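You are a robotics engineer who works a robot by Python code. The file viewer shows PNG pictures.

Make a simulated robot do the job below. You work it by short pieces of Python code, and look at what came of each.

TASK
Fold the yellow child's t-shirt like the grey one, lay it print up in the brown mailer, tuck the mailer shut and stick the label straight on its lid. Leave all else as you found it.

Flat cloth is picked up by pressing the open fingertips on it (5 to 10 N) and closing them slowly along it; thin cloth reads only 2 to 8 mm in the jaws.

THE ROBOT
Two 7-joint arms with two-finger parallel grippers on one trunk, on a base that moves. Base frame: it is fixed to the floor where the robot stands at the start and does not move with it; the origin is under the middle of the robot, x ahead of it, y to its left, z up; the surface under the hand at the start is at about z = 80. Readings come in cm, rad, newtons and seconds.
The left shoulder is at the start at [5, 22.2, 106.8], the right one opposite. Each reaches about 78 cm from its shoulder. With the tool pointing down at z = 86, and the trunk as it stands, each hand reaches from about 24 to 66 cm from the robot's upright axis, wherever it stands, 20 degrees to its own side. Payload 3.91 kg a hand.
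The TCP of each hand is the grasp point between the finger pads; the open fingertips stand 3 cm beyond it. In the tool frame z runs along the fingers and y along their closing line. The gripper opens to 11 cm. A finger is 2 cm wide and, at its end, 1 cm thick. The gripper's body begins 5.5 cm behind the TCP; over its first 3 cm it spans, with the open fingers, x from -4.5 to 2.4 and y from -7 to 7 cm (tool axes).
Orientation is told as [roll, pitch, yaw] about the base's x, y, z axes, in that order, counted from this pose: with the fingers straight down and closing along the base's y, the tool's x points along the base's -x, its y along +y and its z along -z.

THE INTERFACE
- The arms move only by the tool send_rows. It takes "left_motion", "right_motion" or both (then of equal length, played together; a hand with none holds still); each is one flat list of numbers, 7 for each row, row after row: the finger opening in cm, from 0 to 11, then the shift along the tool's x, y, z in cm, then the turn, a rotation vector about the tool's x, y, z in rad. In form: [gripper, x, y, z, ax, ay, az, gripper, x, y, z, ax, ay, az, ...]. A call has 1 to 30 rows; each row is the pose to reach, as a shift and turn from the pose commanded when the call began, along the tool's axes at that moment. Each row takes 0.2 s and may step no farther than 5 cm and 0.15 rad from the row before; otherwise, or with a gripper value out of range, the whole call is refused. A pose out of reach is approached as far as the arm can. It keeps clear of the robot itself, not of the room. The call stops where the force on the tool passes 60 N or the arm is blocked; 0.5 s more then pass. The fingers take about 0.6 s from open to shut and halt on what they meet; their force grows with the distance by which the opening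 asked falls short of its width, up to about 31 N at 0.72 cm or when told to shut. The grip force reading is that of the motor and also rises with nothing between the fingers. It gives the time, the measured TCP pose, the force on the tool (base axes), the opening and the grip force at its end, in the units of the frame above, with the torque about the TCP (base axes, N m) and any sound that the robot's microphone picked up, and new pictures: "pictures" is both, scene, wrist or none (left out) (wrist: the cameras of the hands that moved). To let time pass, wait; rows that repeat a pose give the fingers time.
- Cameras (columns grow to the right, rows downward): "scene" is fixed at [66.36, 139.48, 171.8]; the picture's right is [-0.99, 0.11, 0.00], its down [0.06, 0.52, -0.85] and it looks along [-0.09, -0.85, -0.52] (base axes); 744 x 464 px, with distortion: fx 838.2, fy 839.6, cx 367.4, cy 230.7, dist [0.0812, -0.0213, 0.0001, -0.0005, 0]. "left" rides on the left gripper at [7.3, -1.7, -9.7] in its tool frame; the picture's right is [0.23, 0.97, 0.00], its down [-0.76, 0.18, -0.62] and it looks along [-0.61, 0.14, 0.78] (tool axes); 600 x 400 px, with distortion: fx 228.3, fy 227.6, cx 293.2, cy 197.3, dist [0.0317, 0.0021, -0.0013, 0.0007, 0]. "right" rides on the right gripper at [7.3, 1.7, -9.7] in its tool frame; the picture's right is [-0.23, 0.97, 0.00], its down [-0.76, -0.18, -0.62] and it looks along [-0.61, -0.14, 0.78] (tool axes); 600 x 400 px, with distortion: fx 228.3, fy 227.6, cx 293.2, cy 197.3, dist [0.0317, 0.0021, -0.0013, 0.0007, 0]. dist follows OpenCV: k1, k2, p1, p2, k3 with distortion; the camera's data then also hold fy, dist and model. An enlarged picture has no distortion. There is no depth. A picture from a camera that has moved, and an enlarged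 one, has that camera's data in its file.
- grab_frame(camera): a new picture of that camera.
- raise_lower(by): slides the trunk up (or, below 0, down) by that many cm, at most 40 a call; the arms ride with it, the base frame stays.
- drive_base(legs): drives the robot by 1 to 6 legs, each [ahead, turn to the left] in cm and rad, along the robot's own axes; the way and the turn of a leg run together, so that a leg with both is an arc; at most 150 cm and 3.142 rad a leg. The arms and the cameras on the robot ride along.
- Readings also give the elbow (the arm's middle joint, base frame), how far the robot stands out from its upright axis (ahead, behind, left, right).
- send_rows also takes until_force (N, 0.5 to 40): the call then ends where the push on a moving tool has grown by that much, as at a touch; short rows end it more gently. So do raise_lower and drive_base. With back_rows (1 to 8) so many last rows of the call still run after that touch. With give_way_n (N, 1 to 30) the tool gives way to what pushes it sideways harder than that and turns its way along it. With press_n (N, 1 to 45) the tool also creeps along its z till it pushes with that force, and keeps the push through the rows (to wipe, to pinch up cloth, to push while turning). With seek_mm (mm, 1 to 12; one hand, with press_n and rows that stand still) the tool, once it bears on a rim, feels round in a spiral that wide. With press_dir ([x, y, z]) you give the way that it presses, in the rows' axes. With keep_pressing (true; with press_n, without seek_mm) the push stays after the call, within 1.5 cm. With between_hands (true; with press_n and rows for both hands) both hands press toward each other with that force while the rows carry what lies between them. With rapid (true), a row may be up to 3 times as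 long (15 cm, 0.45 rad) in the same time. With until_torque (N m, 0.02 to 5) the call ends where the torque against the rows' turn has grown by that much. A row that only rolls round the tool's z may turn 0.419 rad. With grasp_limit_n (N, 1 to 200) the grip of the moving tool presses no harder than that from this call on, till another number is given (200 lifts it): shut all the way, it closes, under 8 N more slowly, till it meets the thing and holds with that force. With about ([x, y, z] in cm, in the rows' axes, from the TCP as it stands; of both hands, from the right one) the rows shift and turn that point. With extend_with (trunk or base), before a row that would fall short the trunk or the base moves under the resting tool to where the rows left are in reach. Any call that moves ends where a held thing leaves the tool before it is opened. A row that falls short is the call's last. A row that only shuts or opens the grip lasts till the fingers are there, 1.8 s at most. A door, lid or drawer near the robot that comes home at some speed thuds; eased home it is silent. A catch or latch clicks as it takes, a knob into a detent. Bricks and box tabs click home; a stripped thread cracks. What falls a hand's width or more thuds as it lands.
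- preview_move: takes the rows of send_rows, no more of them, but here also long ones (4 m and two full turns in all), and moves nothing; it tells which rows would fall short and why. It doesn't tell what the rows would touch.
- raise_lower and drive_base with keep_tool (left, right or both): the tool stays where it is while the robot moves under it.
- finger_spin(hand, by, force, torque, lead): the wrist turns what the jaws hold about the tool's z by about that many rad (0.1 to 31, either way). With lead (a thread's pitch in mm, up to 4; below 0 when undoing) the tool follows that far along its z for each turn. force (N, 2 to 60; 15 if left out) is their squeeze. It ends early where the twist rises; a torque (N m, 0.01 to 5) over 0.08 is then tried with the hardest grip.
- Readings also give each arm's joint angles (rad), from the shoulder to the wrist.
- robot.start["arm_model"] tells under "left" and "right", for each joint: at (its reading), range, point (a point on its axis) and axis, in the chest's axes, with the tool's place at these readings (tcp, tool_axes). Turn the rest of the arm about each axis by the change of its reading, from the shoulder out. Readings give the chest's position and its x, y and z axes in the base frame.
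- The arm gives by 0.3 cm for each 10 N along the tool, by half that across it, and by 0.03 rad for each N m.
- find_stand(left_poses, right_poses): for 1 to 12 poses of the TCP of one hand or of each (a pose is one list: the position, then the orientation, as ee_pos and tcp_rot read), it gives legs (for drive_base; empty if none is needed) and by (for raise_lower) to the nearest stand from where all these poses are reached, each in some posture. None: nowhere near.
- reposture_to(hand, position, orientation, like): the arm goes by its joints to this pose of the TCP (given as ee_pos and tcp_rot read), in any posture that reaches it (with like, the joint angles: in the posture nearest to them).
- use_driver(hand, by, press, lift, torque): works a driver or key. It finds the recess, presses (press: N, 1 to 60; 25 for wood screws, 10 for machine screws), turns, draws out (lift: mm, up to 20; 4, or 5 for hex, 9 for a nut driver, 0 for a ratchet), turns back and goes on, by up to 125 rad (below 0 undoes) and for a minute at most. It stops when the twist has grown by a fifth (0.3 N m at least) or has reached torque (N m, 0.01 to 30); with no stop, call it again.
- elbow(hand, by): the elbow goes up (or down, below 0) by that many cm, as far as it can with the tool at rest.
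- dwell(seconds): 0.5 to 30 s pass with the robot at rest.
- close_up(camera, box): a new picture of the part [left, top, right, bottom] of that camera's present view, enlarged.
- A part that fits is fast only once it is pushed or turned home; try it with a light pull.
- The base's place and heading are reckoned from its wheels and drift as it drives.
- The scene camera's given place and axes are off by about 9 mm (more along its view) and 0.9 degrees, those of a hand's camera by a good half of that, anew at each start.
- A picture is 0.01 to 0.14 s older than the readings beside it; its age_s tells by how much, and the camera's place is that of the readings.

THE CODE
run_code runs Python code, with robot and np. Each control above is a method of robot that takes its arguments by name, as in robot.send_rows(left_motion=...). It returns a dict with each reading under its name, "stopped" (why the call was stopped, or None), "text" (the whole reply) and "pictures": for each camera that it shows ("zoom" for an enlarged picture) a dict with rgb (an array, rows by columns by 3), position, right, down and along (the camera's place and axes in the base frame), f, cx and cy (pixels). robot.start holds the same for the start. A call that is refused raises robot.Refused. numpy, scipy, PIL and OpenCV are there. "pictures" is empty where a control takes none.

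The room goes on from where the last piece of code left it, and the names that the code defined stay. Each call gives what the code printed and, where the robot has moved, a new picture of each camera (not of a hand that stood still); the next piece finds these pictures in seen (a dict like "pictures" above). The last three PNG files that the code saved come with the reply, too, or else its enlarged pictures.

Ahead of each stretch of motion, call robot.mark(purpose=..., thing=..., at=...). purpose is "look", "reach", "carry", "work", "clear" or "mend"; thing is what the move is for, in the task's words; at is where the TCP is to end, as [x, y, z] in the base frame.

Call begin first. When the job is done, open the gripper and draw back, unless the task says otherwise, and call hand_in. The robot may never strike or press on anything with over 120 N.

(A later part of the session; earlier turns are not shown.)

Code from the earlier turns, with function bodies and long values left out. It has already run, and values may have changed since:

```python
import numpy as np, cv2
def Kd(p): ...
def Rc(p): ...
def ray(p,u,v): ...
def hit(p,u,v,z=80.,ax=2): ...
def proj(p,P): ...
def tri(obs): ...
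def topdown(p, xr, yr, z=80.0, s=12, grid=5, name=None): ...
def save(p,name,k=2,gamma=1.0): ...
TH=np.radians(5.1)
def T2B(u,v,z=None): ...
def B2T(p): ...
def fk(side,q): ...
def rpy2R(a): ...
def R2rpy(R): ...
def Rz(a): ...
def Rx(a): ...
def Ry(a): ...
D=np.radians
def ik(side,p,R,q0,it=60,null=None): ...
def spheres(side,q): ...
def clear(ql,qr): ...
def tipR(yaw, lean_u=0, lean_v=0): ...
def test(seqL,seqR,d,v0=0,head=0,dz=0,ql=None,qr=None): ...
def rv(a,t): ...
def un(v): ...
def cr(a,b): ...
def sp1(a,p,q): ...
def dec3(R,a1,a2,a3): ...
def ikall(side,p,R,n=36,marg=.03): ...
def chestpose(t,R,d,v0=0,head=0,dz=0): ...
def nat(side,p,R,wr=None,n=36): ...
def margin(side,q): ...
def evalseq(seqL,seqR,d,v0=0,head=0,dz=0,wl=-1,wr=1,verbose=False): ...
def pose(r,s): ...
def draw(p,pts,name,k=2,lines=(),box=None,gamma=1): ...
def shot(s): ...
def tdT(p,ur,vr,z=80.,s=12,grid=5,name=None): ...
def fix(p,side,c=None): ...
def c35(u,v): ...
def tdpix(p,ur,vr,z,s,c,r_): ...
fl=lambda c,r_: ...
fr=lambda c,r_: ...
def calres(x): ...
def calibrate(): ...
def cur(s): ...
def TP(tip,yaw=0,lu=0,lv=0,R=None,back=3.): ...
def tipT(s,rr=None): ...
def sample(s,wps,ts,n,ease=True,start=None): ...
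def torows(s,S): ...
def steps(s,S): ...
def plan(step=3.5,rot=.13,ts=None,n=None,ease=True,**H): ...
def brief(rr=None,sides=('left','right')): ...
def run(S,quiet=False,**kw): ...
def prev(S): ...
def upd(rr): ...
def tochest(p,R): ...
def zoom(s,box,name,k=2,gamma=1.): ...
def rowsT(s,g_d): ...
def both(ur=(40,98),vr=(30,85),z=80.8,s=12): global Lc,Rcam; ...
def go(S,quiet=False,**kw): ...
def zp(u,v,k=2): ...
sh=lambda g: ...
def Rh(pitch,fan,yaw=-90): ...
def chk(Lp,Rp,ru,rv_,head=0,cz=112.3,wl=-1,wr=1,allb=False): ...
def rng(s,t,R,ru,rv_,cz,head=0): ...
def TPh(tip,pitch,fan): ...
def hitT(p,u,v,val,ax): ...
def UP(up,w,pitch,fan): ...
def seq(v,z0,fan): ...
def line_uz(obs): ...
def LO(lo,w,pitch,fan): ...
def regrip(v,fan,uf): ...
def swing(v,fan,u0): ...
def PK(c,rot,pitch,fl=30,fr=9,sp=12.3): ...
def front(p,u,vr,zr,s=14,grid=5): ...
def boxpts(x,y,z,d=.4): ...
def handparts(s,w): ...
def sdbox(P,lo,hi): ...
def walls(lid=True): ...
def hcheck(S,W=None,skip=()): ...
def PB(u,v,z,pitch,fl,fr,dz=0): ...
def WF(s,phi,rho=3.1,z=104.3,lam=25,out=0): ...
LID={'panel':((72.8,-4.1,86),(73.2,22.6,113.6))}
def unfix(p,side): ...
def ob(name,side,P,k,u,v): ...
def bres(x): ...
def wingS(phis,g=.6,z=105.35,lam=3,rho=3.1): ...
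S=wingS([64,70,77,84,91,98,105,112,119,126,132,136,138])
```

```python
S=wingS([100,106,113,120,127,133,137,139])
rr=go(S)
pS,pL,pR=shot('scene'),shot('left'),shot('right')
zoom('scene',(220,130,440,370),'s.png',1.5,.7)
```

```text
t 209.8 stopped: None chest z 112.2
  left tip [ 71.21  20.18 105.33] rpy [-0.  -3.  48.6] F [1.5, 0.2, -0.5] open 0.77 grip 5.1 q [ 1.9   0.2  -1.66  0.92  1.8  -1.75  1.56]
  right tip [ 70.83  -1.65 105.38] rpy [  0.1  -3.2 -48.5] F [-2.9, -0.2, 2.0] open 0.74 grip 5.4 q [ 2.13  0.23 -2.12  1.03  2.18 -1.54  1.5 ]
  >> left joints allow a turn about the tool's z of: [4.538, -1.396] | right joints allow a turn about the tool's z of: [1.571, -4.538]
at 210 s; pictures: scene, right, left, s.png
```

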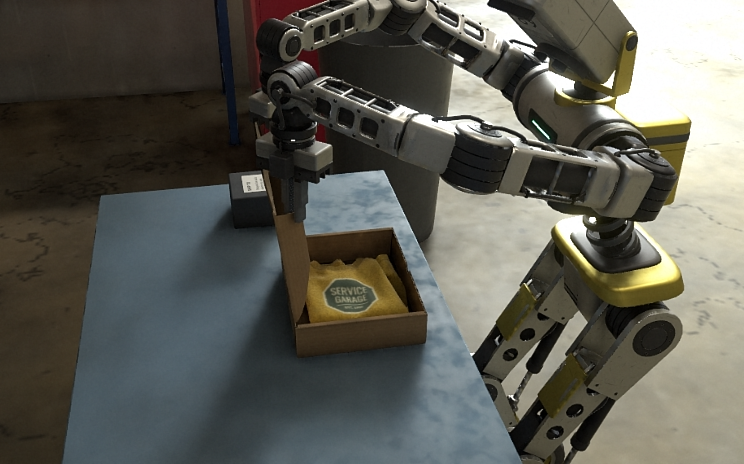

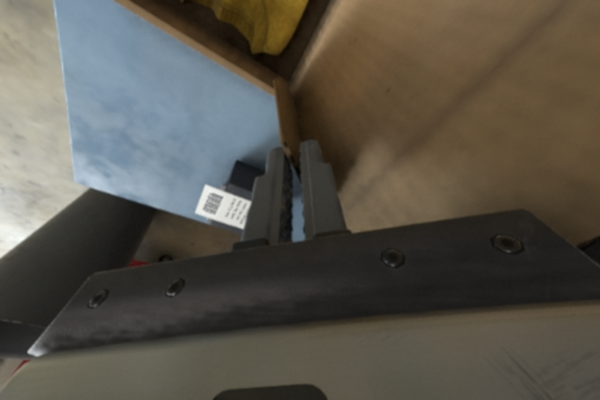

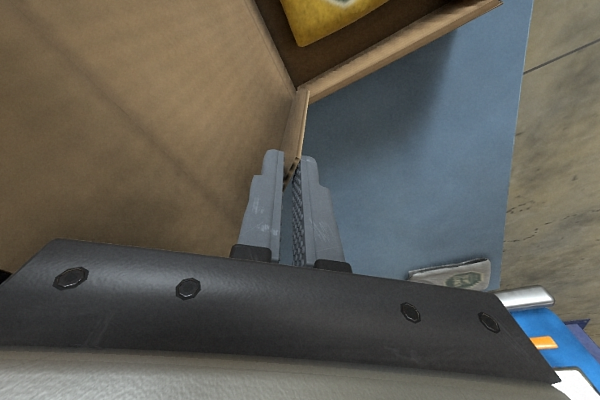

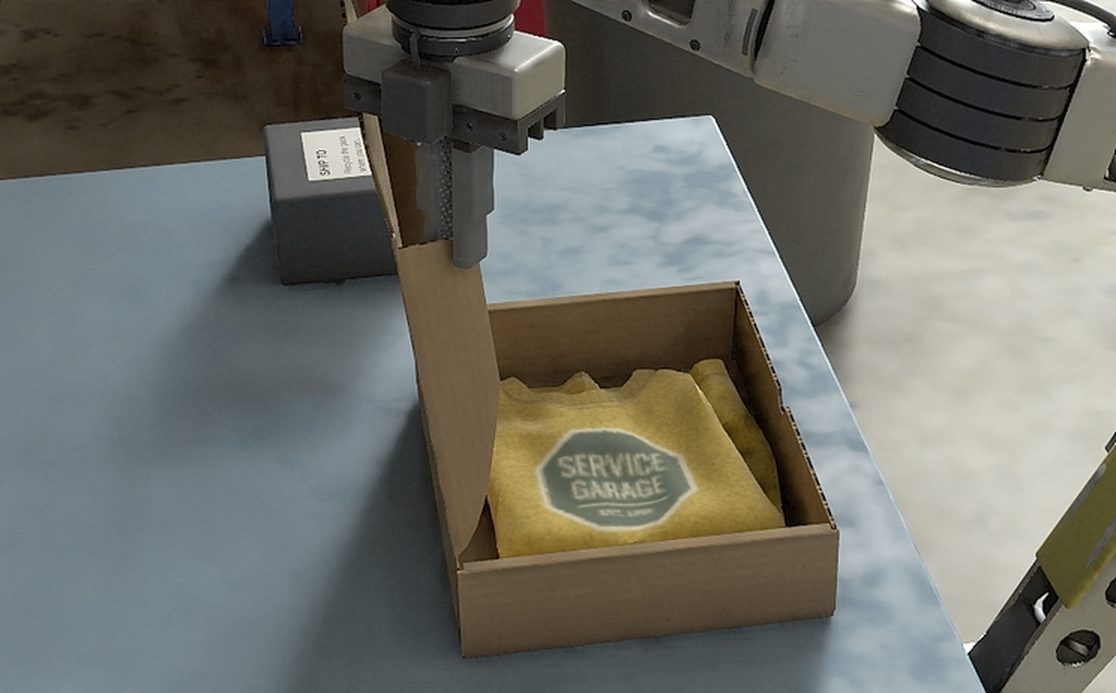

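```python
robot.mark(purpose='clear',thing='side wings of the mailer lid',at=[float(x) for x in WF('left',90,2.3,105.35,3)[0]])
S=plan(left=[(WF('left',115,2.5,105.35,3),1.8),(WF('left',90,2.3,105.35,3),4.6)],right=[(WF('right',115,2.5,105.35,3),1.8),(WF('right',90,2.3,105.35,3),4.6)],step=2,rot=.14)
hcheck(S,{'flap':((72.4,-4.1,108.5),(73.2,22.6,113.4)),'panel':LID['panel']})
rr=go(S)
pS,pL,pR=shot('scene'),shot('left'),shot('right')
zoom('scene',(220,130,440,370),'s.png',1.5,.7)
```

```text
left [((-0.4, 0), ('fingers', 'flap')), ((-0.2, 0), ('fingers', 'panel')), ((0.1, 0), ('body', 'panel')), ((0.3, 0), ('body', 'flap'))]
right [((-0.4, 0), ('fingers', 'flap')), ((-0.1, 0), ('fingers', 'panel')), ((0.1, 0), ('body', 'panel')), ((0.3, 0), ('body', 'flap'))]
t 211.9 stopped: None chest z 112.21
  left tip [ 70.86  22.59 105.38] rpy [-0.2 -3.   0.5] F [1.3, -1.2, 0.3] open 4.64 grip 0.1 q [ 1.9   0.31 -1.63  1.03  1.78 -1.72  0.73]
  right tip [ 70.57  -4.12 105.28] rpy [ 0.4 -2.6 -0. ] F [-0.6, 1.6, 3.2] open 4.61 grip 0.1 q [ 2.09  0.36 -2.    1.12  2.08 -1.55  0.66]
  >> left joints allow a turn about the tool's z of: [3.665, -2.269] | right joints allow a turn about the tool's z of: [2.443, -3.665]
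at 212 s; pictures: scene, right, left, s.png
```

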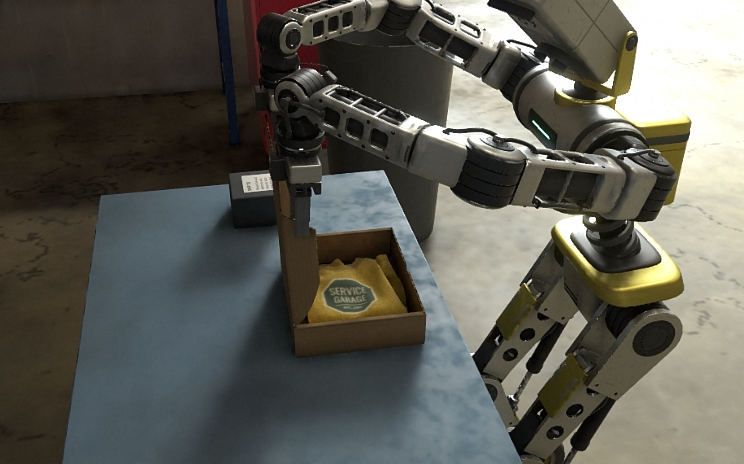

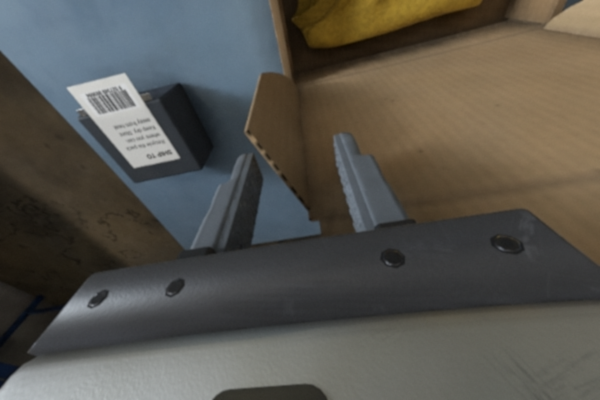

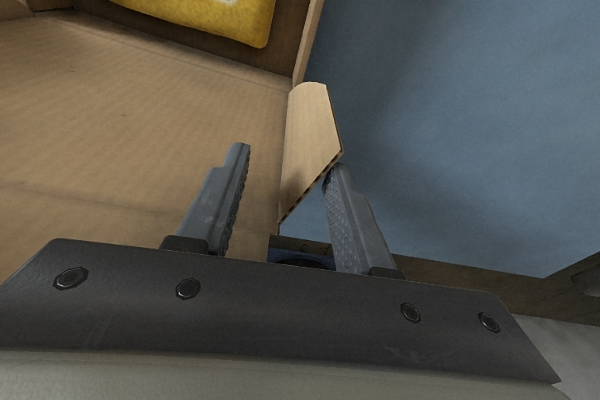

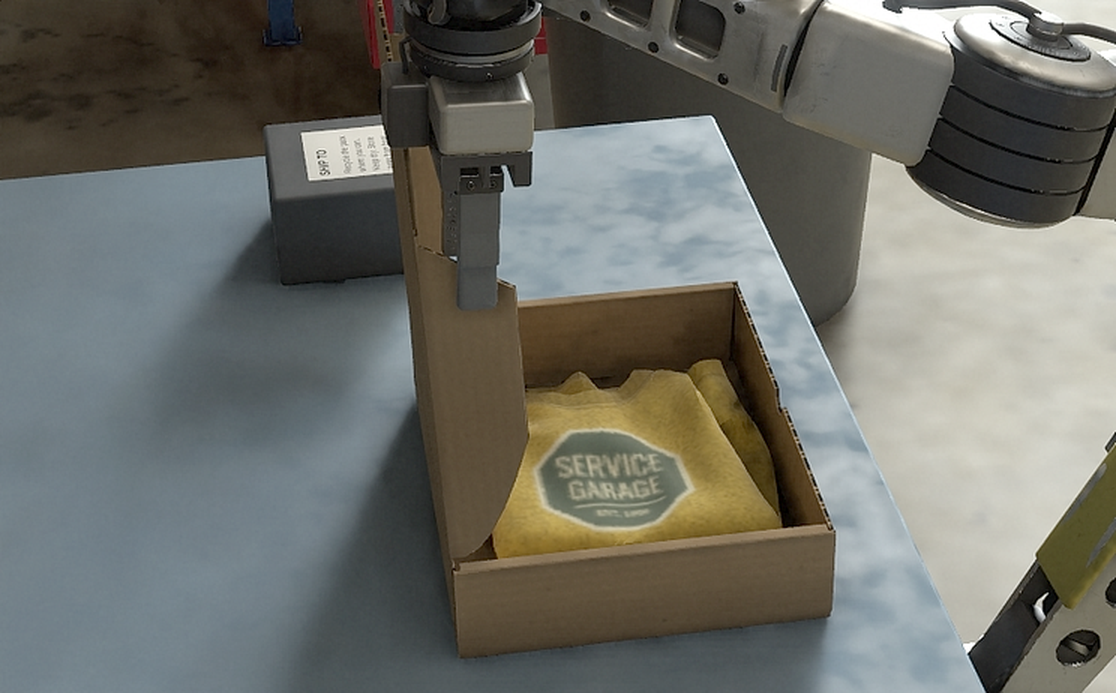

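```python
zL=zoom('left',(240,70,400,250),'l.png',1.5,.7);zR=zoom('right',(200,60,360,240),'r.png',1.5,.8);zS=zoom('scene',(250,170,370,280),'s.png',1.5,.7)
print({k:v for k,v in zL.items() if k!='rgb'}, zL['rgb'].shape)
```

```text
{'position': array([ 60.98,  26.31, 117.72]), 'right': array([-0.3207,  0.9471, -0.0166]), 'down': array([0.7065, 0.2508, 0.6617]), 'along': array([ 0.6309,  0.2005, -0.7495]), 'f': 505.0, 'cx': 241.7, 'cy': 278.9, 'age_s': 0.017} (396, 600, 3)
at 212 s; pictures: l.png, r.png, s.png
```

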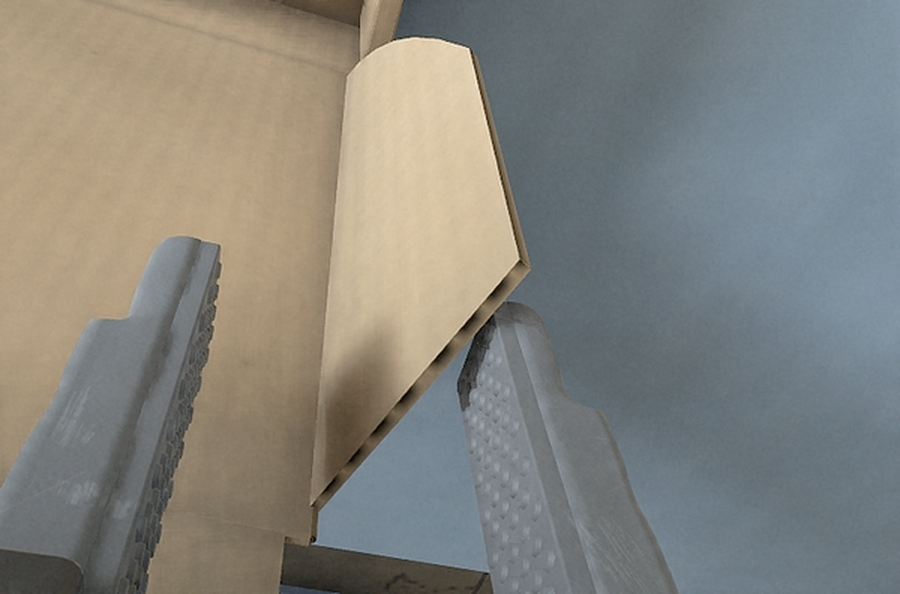

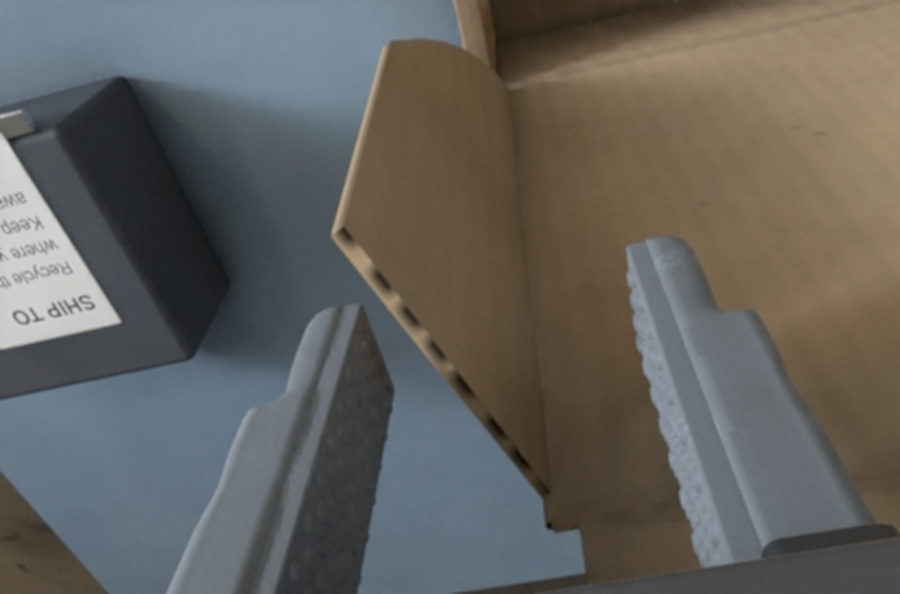

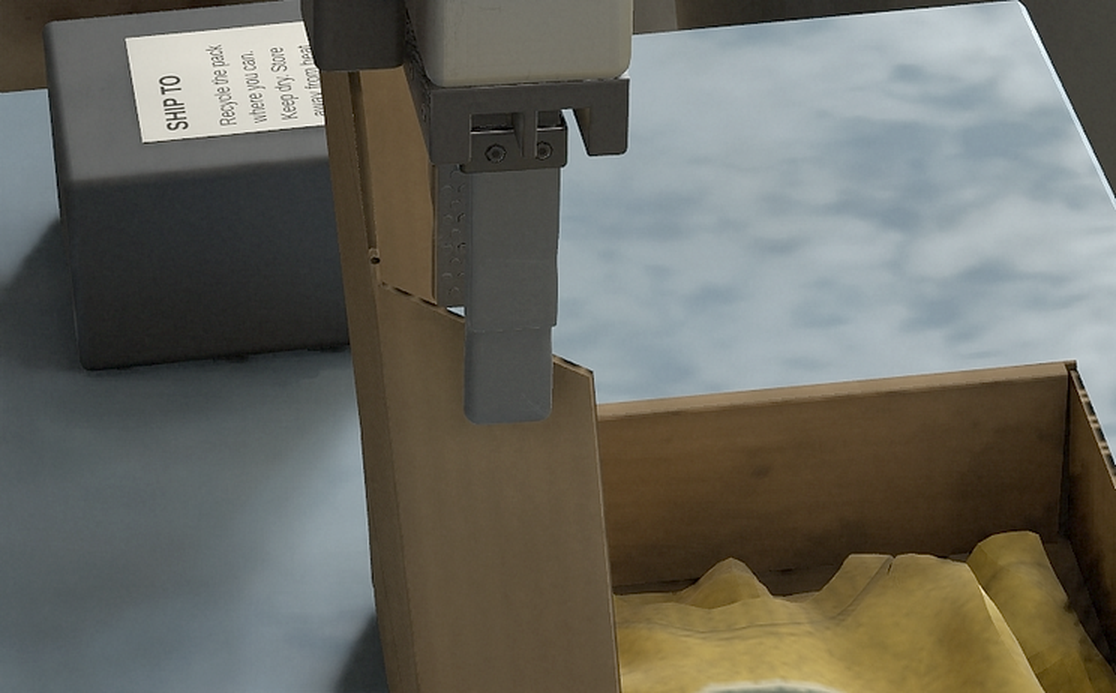

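```python
fL,fR,fS=fix(zL,'left'),fix(zR,'right'),fix(zS,'scene')
a=hitT(fL,*zp(313,507,1.5),107.9,2);b=hitT(fL,*zp(524,264,1.5),105.9,2);print('L',a.round(2),b.round(2),np.linalg.norm((b-a)[:2]),np.degrees(np.arctan2(a[0]-b[0],b[1]-a[1])))
a=hitT(fR,*zp(547,493,1.5),107.9,2);b=hitT(fR,*zp(337,235,1.5),105.9,2);print('R',a.round(2),b.round(2),np.linalg.norm((b-a)[:2]),np.degrees(np.arctan2(a[0]-b[0],a[1]-b[1])))
for o in([(fL,*zp(313,507,1.5)),(fS,*zp(381,284,1.5))],[(fL,*zp(524,264,1.5)),(fS,*zp(592,374,1.5))]):
    X,e=tri(o);print(B2T(X).round(2),np.round(e,2))
zS2=zoom('scene',(270,215,440,365),'s.png',1.5,.7)
zL2=zoom('left',(240,0,400,110),'l.png',1.5,.7);zR2=zoom('right',(200,0,360,110),'r.png',1.5,.8)
```

```text
L [ 73.28  22.49 107.9 ] [ 68.81  25.03 105.9 ] 5.14705956504313 60.360557475333245
R [ 72.56  -3.82 107.9 ] [ 68.04  -6.26 105.9 ] 5.143498993560574 61.63444025843083
[ 73.38  22.74 107.23] [0.48 0.48]
[ 68.69  25.28 105.39] [0.36 0.36]
at 212 s; pictures: s.png, l.png, r.png
```

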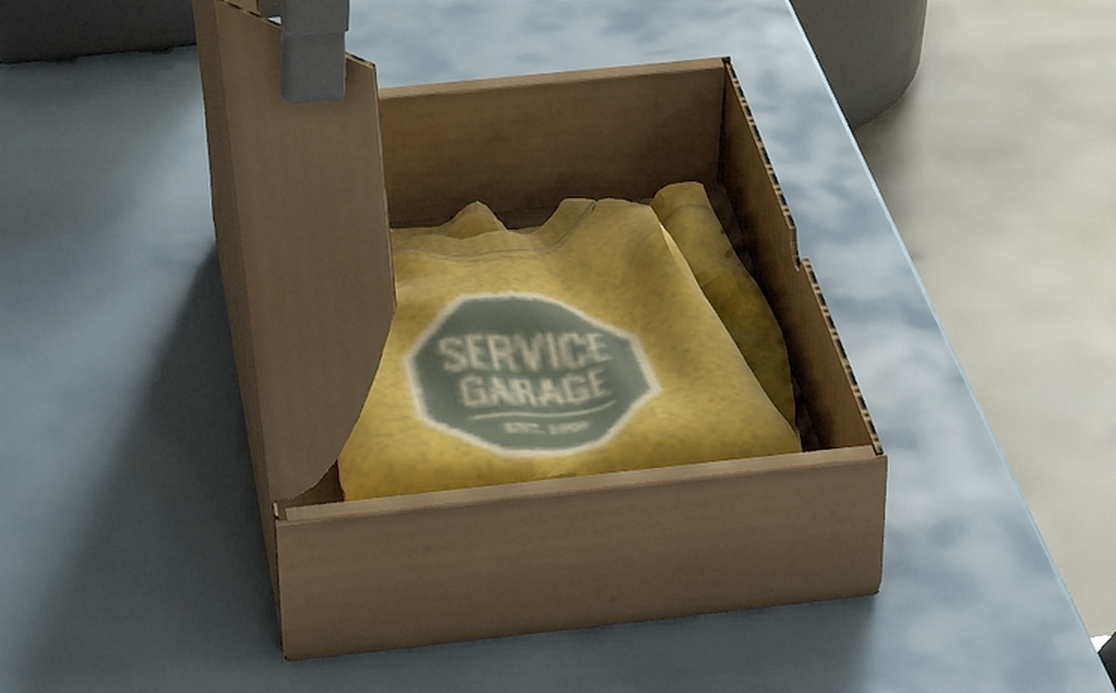

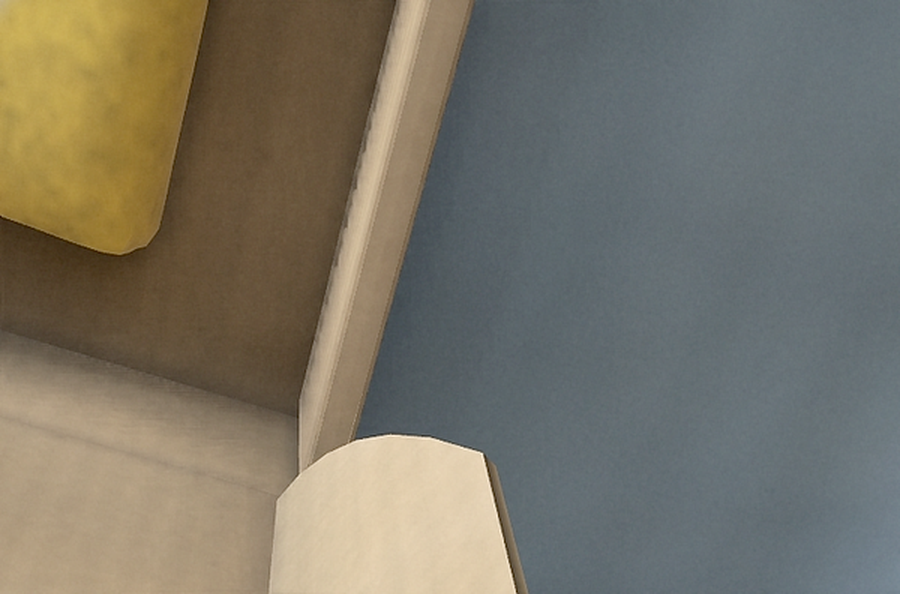

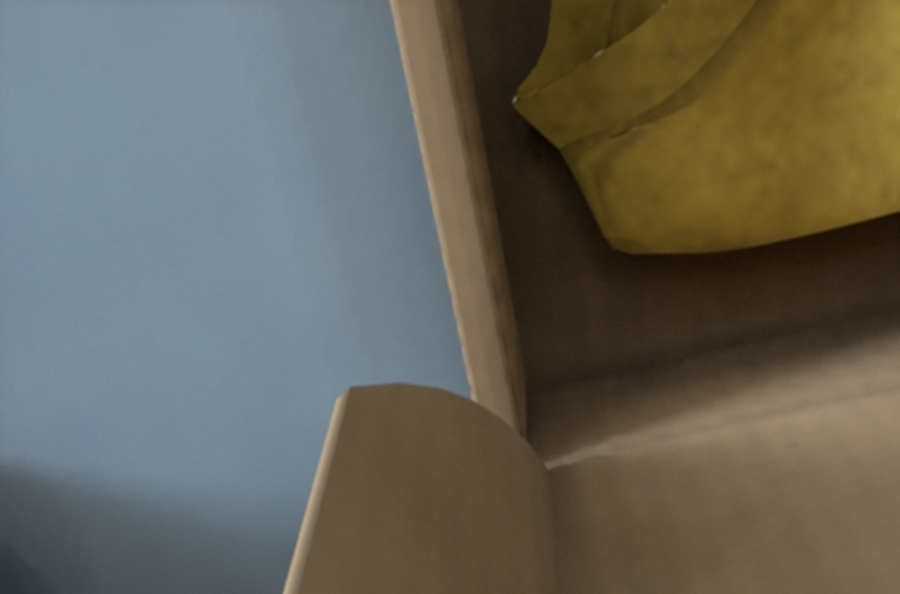

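```python
CL=np.array([73.35,22.6]);CR=np.array([72.65,-3.95])
def WF2(s,phi,lag,rho=3.6,z=105.3,lam=3):
    sg=1 if s=='left' else -1;C=CL if s=='left' else CR;b=-1.5
    M=Rz(D(sg*phi+b));R=Rz(D(sg*(phi+lag)+b))@tipR(-90*sg,0,sg*lam)
    return TP(np.r_[C,z]+M@np.array([0,sg*rho,0]),R=R)
for ph,lag,lam in((135,6,3),(140,7,0),(143,7,0),(146,7,0)):
    Ls=[];H={}
    for s in('left','right'):
        p,R=WF2(s,ph,lag,lam=lam);Ls.append((B2T(p+3*R[:,2]),Rz(-TH)@R));H[s]=np.vstack([P@R.T+p for P in handparts(s,.5).values()])
    from scipy.spatial import cKDTree
    print(ph,lag,'hands apart',cKDTree(H['left']).query(H['right'])[0].min().round(1));chk(Ls[0],Ls[1],15.3,10.0,0.8,112.3,-1,-1)
S=plan(left=[(WF2('left',92,0),1.5)],right=[(WF2('right',92,0),1.5)],n=3)
for s in S:
    S[s]+=[(*WF2(s,ph,lag,lam=lam),.1) for ph,lag,lam in((93,1,3),(96,2,3),(101,4,3),(107,5,3),(113,6,2.5),(120,7,2),(127,7,1.5),(133,7,1),(138,7,.5),(141,7,0),(142,7,0))]
    print(steps(s,S[s]))
g=prev(S)
```

```text
135 6 hands apart 0.3
   l n11 m0.43 q[ 2.1  0.2 -2.   1.   2.1 -1.6  1.5] el[31. 25. 14.] wr[55.  8. 15.] | r n10 m0.46 q[ 2.1  0.2 -2.1  1.1  2.2 -1.5  1.6] el[ 30. -28.  14.] wr[ 54. -11.  15.] clear 3.1
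140 7 hands apart 0.6
   l n11 m0.41 q[ 2.1  0.1 -2.   0.9  2.2 -1.6  1.6] el[32. 25. 13.] wr[56.  9. 15.] | r n10 m0.44 q[ 2.1  0.2 -2.1  1.   2.2 -1.6  1.7] el[ 31. -28.  14.] wr[ 55. -12.  15.] clear 2.8
143 7 hands apart 0.1
   l n11 m0.41 q[ 2.1  0.1 -2.   0.9  2.2 -1.6  1.6] el[32. 25. 13.] wr[56.  9. 15.] | r n10 m0.44 q[ 2.1  0.2 -2.1  1.   2.2 -1.6  1.7] el[ 31. -27.  14.] wr[ 55. -12.  15.] clear 2.2
146 7 hands apart 0.2
   l n11 m0.41 q[ 2.1  0.1 -2.   0.9  2.2 -1.6  1.7] el[32. 24. 13.] wr[56.  9. 15.] | r n10 m0.44 q[ 2.1  0.2 -2.1  1.   2.2 -1.6  1.8] el[ 31. -27.  14.] wr[ 55. -12.  15.] clear 1.6
(np.float64(0.4568214075269937), 0.13989833972766358)
(np.float64(0.6479495692707853), 0.13989833972766313)
14 rows: every row is in reach
at 212 s; pictures: scene
```

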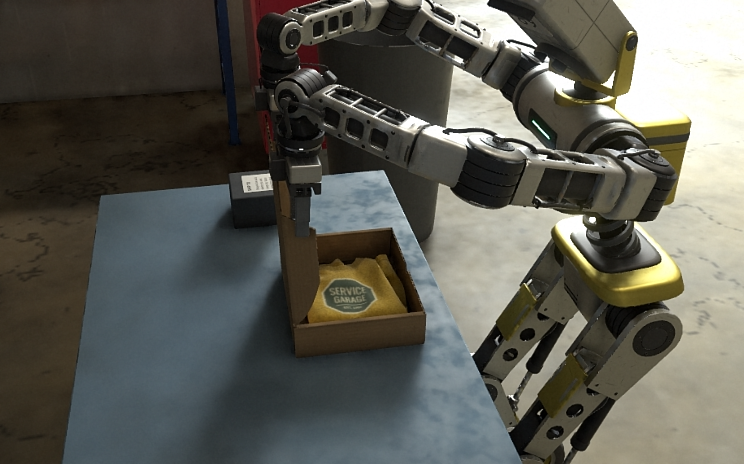

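```python
robot.mark(purpose='work',thing='side wings of the mailer lid',at=[float(x) for x in WF2('left',143,7,lam=0)[0]])
S=plan(left=[(WF2('left',92,0),1.5)],right=[(WF2('right',92,0),1.5)],n=3)
Lq=((93,1,3),(96,2,3),(101,4,3),(107,5,3),(113,6,2.5),(120,7,2),(127,7,1.5),(133,7,1),(138,7,.5),(141.5,7,0),(143,7,0))
Rq=((93,1,3),(94,2,3),(96,3,3),(98,4,3),(100,4,3),(102,5,3),(104,5,3),(106,5,3),(108,5,3),(109,5,3),(110,5,3))
S['left']+=[(*WF2('left',ph,lag,lam=lam),.1) for ph,lag,lam in Lq];S['right']+=[(*WF2('right',ph,lag,lam=lam),.1) for ph,lag,lam in Rq]
def apart(S):
    o=[]
    for i in range(len(S['left'])):
        H={s:np.vstack([P@S[s][i][1].T+S[s][i][0] for P in handparts(s,max(.5,S[s][i][2])).values()]) for s in S}
        o.append(round(float(cKDTree(H['left']).query(H['right'])[0].min()),1))
    return o
print(apart(S))
if min(apart(S))>2:
    rr=go(S)
    zoom('left',(220,70,380,250),'l.png',1.5,.7);zoom('scene',(220,130,440,370),'s.png',1.5,.7)
```

```text
[12.6, 12.3, 12.1, 11.8, 11.3, 10.6, 10.1, 9.8, 8.8, 7.3, 6.1, 5.3, 4.9, 4.8]
t 215.0 stopped: None chest z 112.24
  left tip [ 71.13  19.95 105.31] rpy [-0.1 -1.3 56.5] F [-2.5, 2.9, 0.4] open 0.26 grip 31.2 q [ 1.9   0.19 -1.67  0.9   1.83 -1.75  1.68]
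  right tip [ 69.41  -2.84 105.3 ] rpy [ -0.7  -2.6 -26.7] F [3.6, -4.3, 2.3] open 0.19 grip 31.0 q [ 2.13  0.32 -2.06  1.15  2.12 -1.54  1.17]
  >> left joints allow a turn about the tool's z of: [4.712, -1.396] | right joints allow a turn about the tool's z of: [1.92, -4.189]
at 215 s; pictures: scene, right, left, l.png, s.png
```

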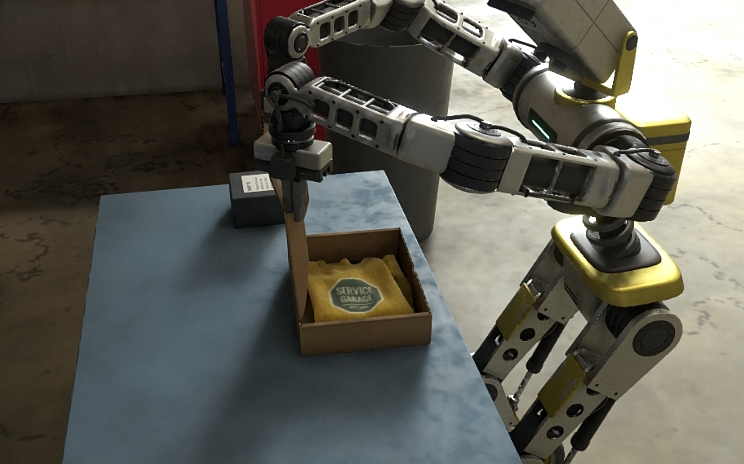

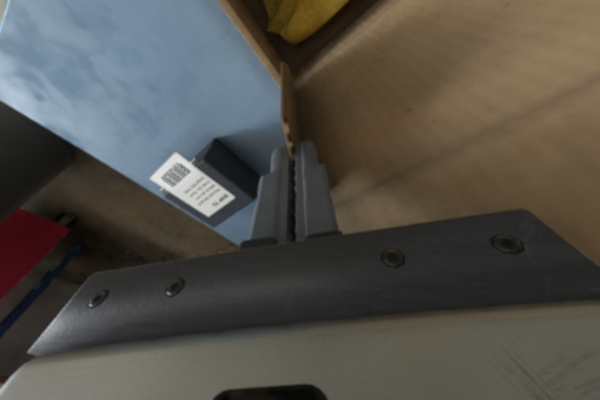

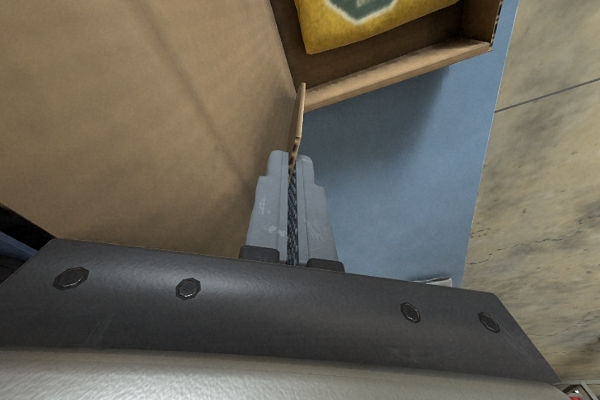

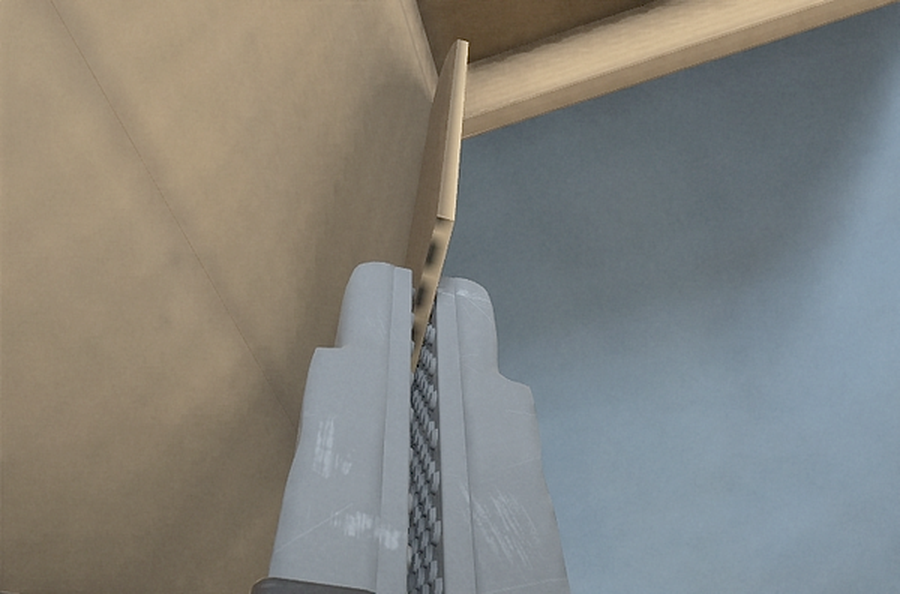

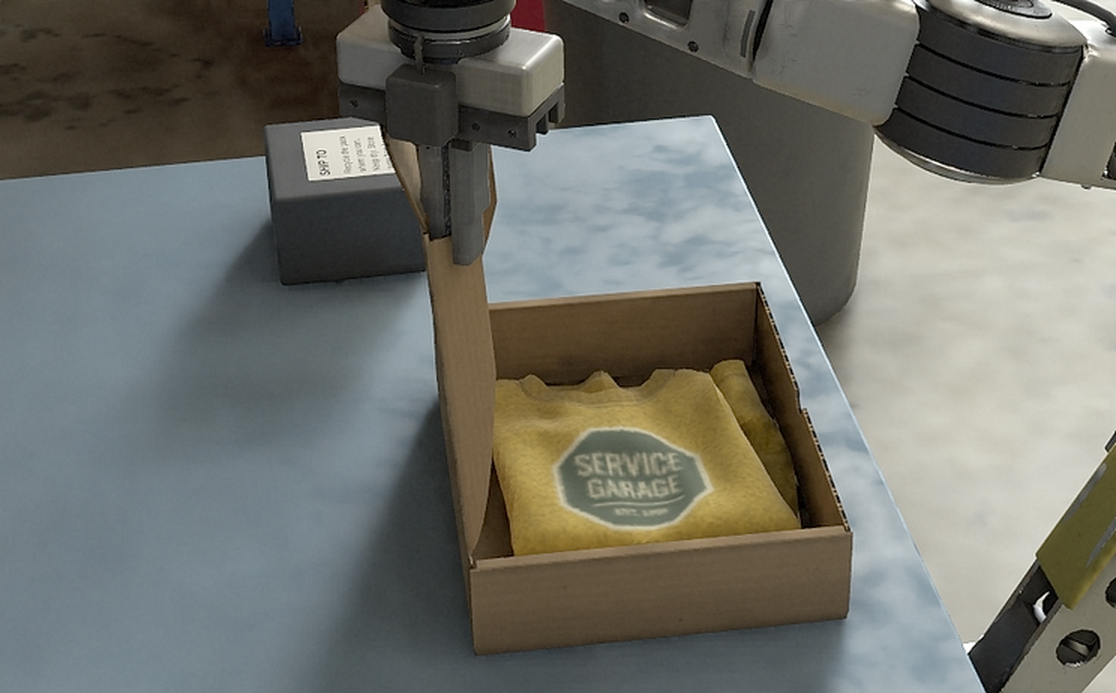

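```python
robot.mark(purpose='work',thing='side wings of the mailer lid',at=[float(x) for x in WF2('right',143,5,lam=3)[0]])
Lq=((141,6,.2),(137,5,.6),(131,4,1.2),(124,3,1.8),(117,2,2.4),(110,1,2.8),(104,0,3),(100,0,3),(98,0,3),(98,0,3))
Rq=((111,5,3),(114,5,3),(119,5,3),(125,5,3),(131,5,3),(137,5,3),(141,5,3),(143.5,5.5,3),(144,6,3),(144,6,3))
S={'left':[(*WF2('left',ph,lag,lam=lam),.1) for ph,lag,lam in Lq],'right':[(*WF2('right',ph,lag,lam=lam),.1) for ph,lag,lam in Rq]}
print(apart(S),[steps(s,S[s]) for s in S])
if min(apart(S))>2:
    rr=go(S,grasp_limit_n=18)
    zoom('right',(220,60,380,240),'r.png',1.5,.7);zoom('scene',(220,130,440,370),'s.png',1.5,.7)
```

```text
[5.0, 5.9, 4.5, 3.7, 5.1, 5.3, 4.8, 5.0, 5.1, 5.1] [(np.float64(0.45848156528184464), 0.14001785214403417), (np.float64(0.39319327023702555), 0.10471975511966)]
t 217.2 stopped: None chest z 112.2
  left tip [ 69.87  22.51 105.47] rpy [-0.4 -2.2  9.8] F [7.0, 9.3, 3.9] open 0.22 grip 17.7 q [ 1.9   0.33 -1.61  1.08  1.79 -1.74  0.92]
  right tip [ 70.45  -1.23 105.26] rpy [  0.3  -4.9 -59.8] F [-6.5, -12.3, 1.7] open 0.42 grip 20.2 q [ 2.14  0.22 -2.13  1.06  2.17 -1.53  1.72]
  >> left joints allow a turn about the tool's z of: [3.84, -2.094] | right joints allow a turn about the tool's z of: [1.396, -4.712]
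at 217 s; pictures: scene, right, left, r.png, s.png
```

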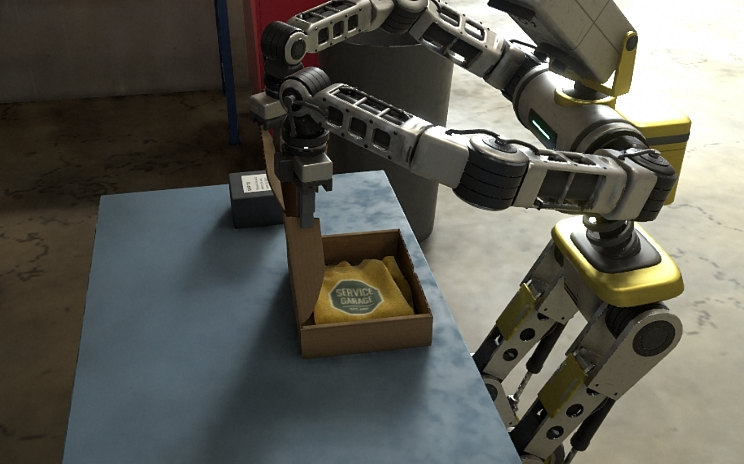

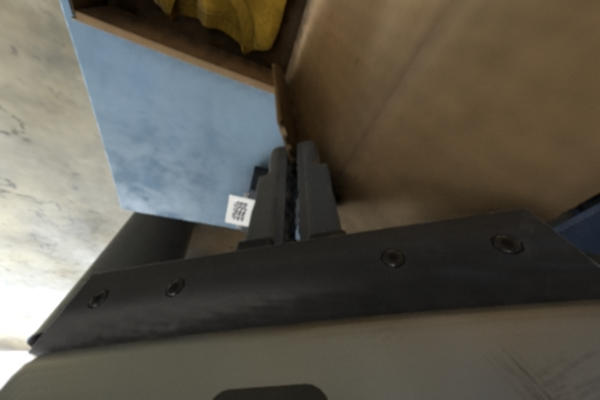

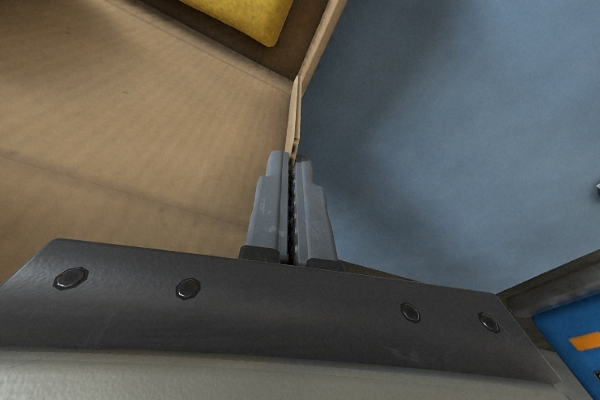

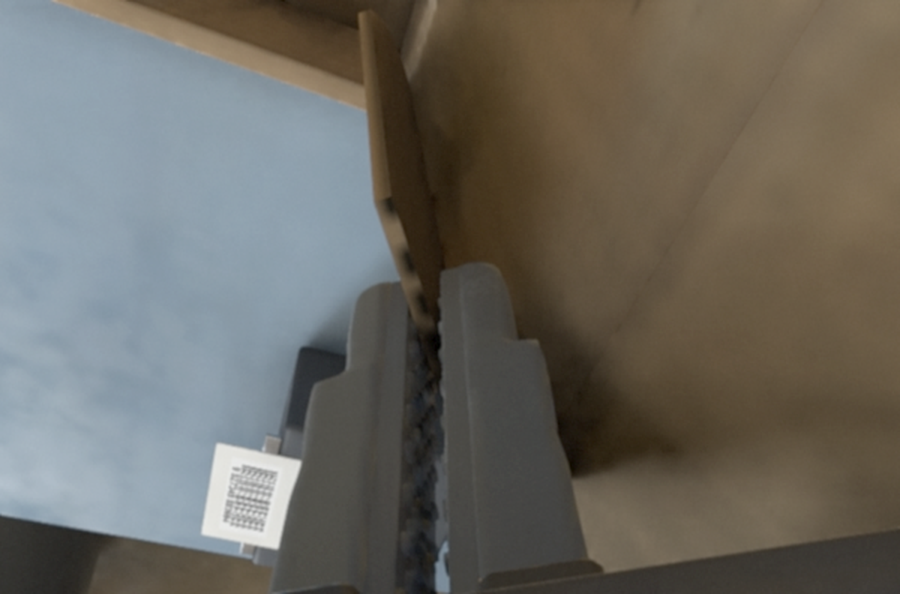

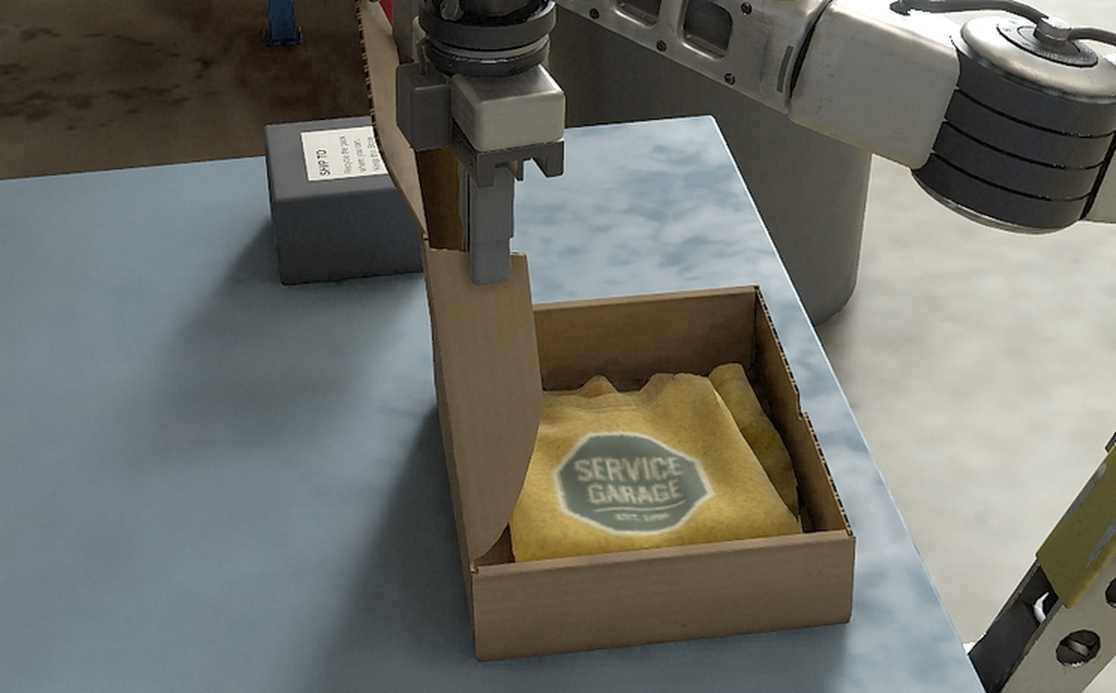

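```python
robot.mark(purpose='clear',thing='side wings of the mailer lid',at=[float(x) for x in WF2('right',92,0,rho=3.4,z=106)[0]])
Rq=((142,4,.9),(137,2,1.1),(130,1,1.4),(122,0,1.8),(114,0,2.3),(106,0,2.9),(99,0,3.5),(94,0,4),(92,0,4))
Lq=((98,0,.9),(97.5,0,1.2),(97,0,1.6),(96,0,2),(95,0,2.5),(94,0,3),(93,0,3.5),(92,0,4),(92,0,4))
zz=np.linspace(105.35,105.9,9)
S={s:[(*WF2(s,ph,lag,z=z,lam=3),g) for (ph,lag,g),z in zip(Q,zz)] for s,Q in(('left',Lq),('right',Rq))}
print(apart(S),[steps(s,S[s]) for s in S])
rr=go(S)
zL=zoom('left',(240,70,400,250),'l.png',1.5,.7);zR=zoom('right',(200,60,360,240),'r.png',1.5,.8);zS=zoom('scene',(220,130,440,370),'s.png',1.5,.7)
```

```text
[5.3, 6.0, 7.4, 9.4, 10.2, 10.7, 11.3, 11.9, 12.1] [(np.float64(0.38226941316419033), 0.059412205383819174), (np.float64(0.531349575592405), 0.15707963267948957)]
Traceback (most recent call last):
  File "code98", line 7, in <module>
    rr=go(S)
  File "code31", line 6, in go
    return run(S,quiet,**kw)
  File "code14", line 53, in run
    rr=robot.send_rows(**{s+'_motion':torows(s,S[s][i:i+m]) for s in S},**kw);ST['r']=rr
Refused: row 4 steps farther than a row can; nothing moved
at 217 s; pictures: scene
```

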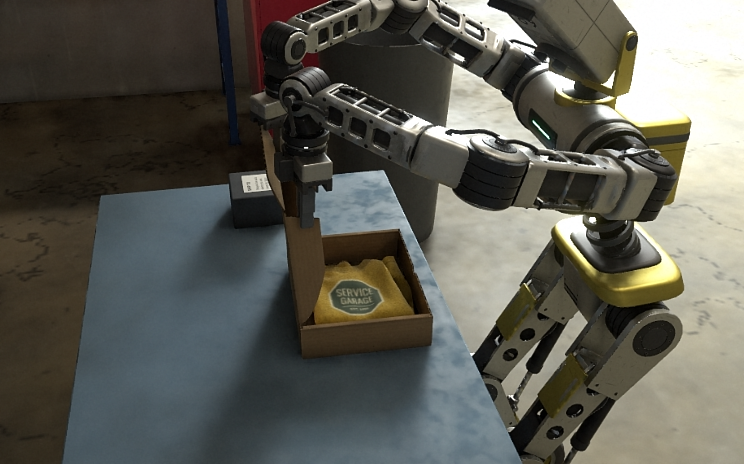

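```python
Rq=((142,4,.9),(137,2,1.1),(130.5,1,1.4),(123.5,0,1.8),(116,0,2.3),(108.5,0,2.9),(101,0,3.5),(95,0,4),(92,0,4))
S={s:[(*WF2(s,ph,lag,z=z,lam=3),g) for (ph,lag,g),z in zip(Q,zz)] for s,Q in(('left',Lq),('right',Rq))}
rr=go(S)
zL=zoom('left',(240,70,400,250),'l.png',1.5,.7);zR=zoom('right',(200,60,360,240),'r.png',1.5,.8);zS=zoom('scene',(220,130,440,370),'s.png',1.5,.7)
```

```text
t 219.4 stopped: None chest z 112.2
  left tip [ 69.57  22.09 105.69] rpy [-0.4 -2.8 -0.9] F [1.2, 0.4, -0.9] open 3.97 grip 0.1 q [ 1.89  0.34 -1.59  1.11  1.78 -1.74  0.76]
  right tip [ 69.09  -3.19 105.96] rpy [ 1.7 -2.4 -5.1] F [-1.3, 0.5, 1.7] open 4.0 grip 0.1 q [ 2.12  0.39 -1.99  1.19  2.09 -1.55  0.8 ]
  >> left joints allow a turn about the tool's z of: [3.665, -2.269] | right joints allow a turn about the tool's z of: [2.443, -3.84]
at 219 s; pictures: scene, right, left, l.png, r.png, s.png
```

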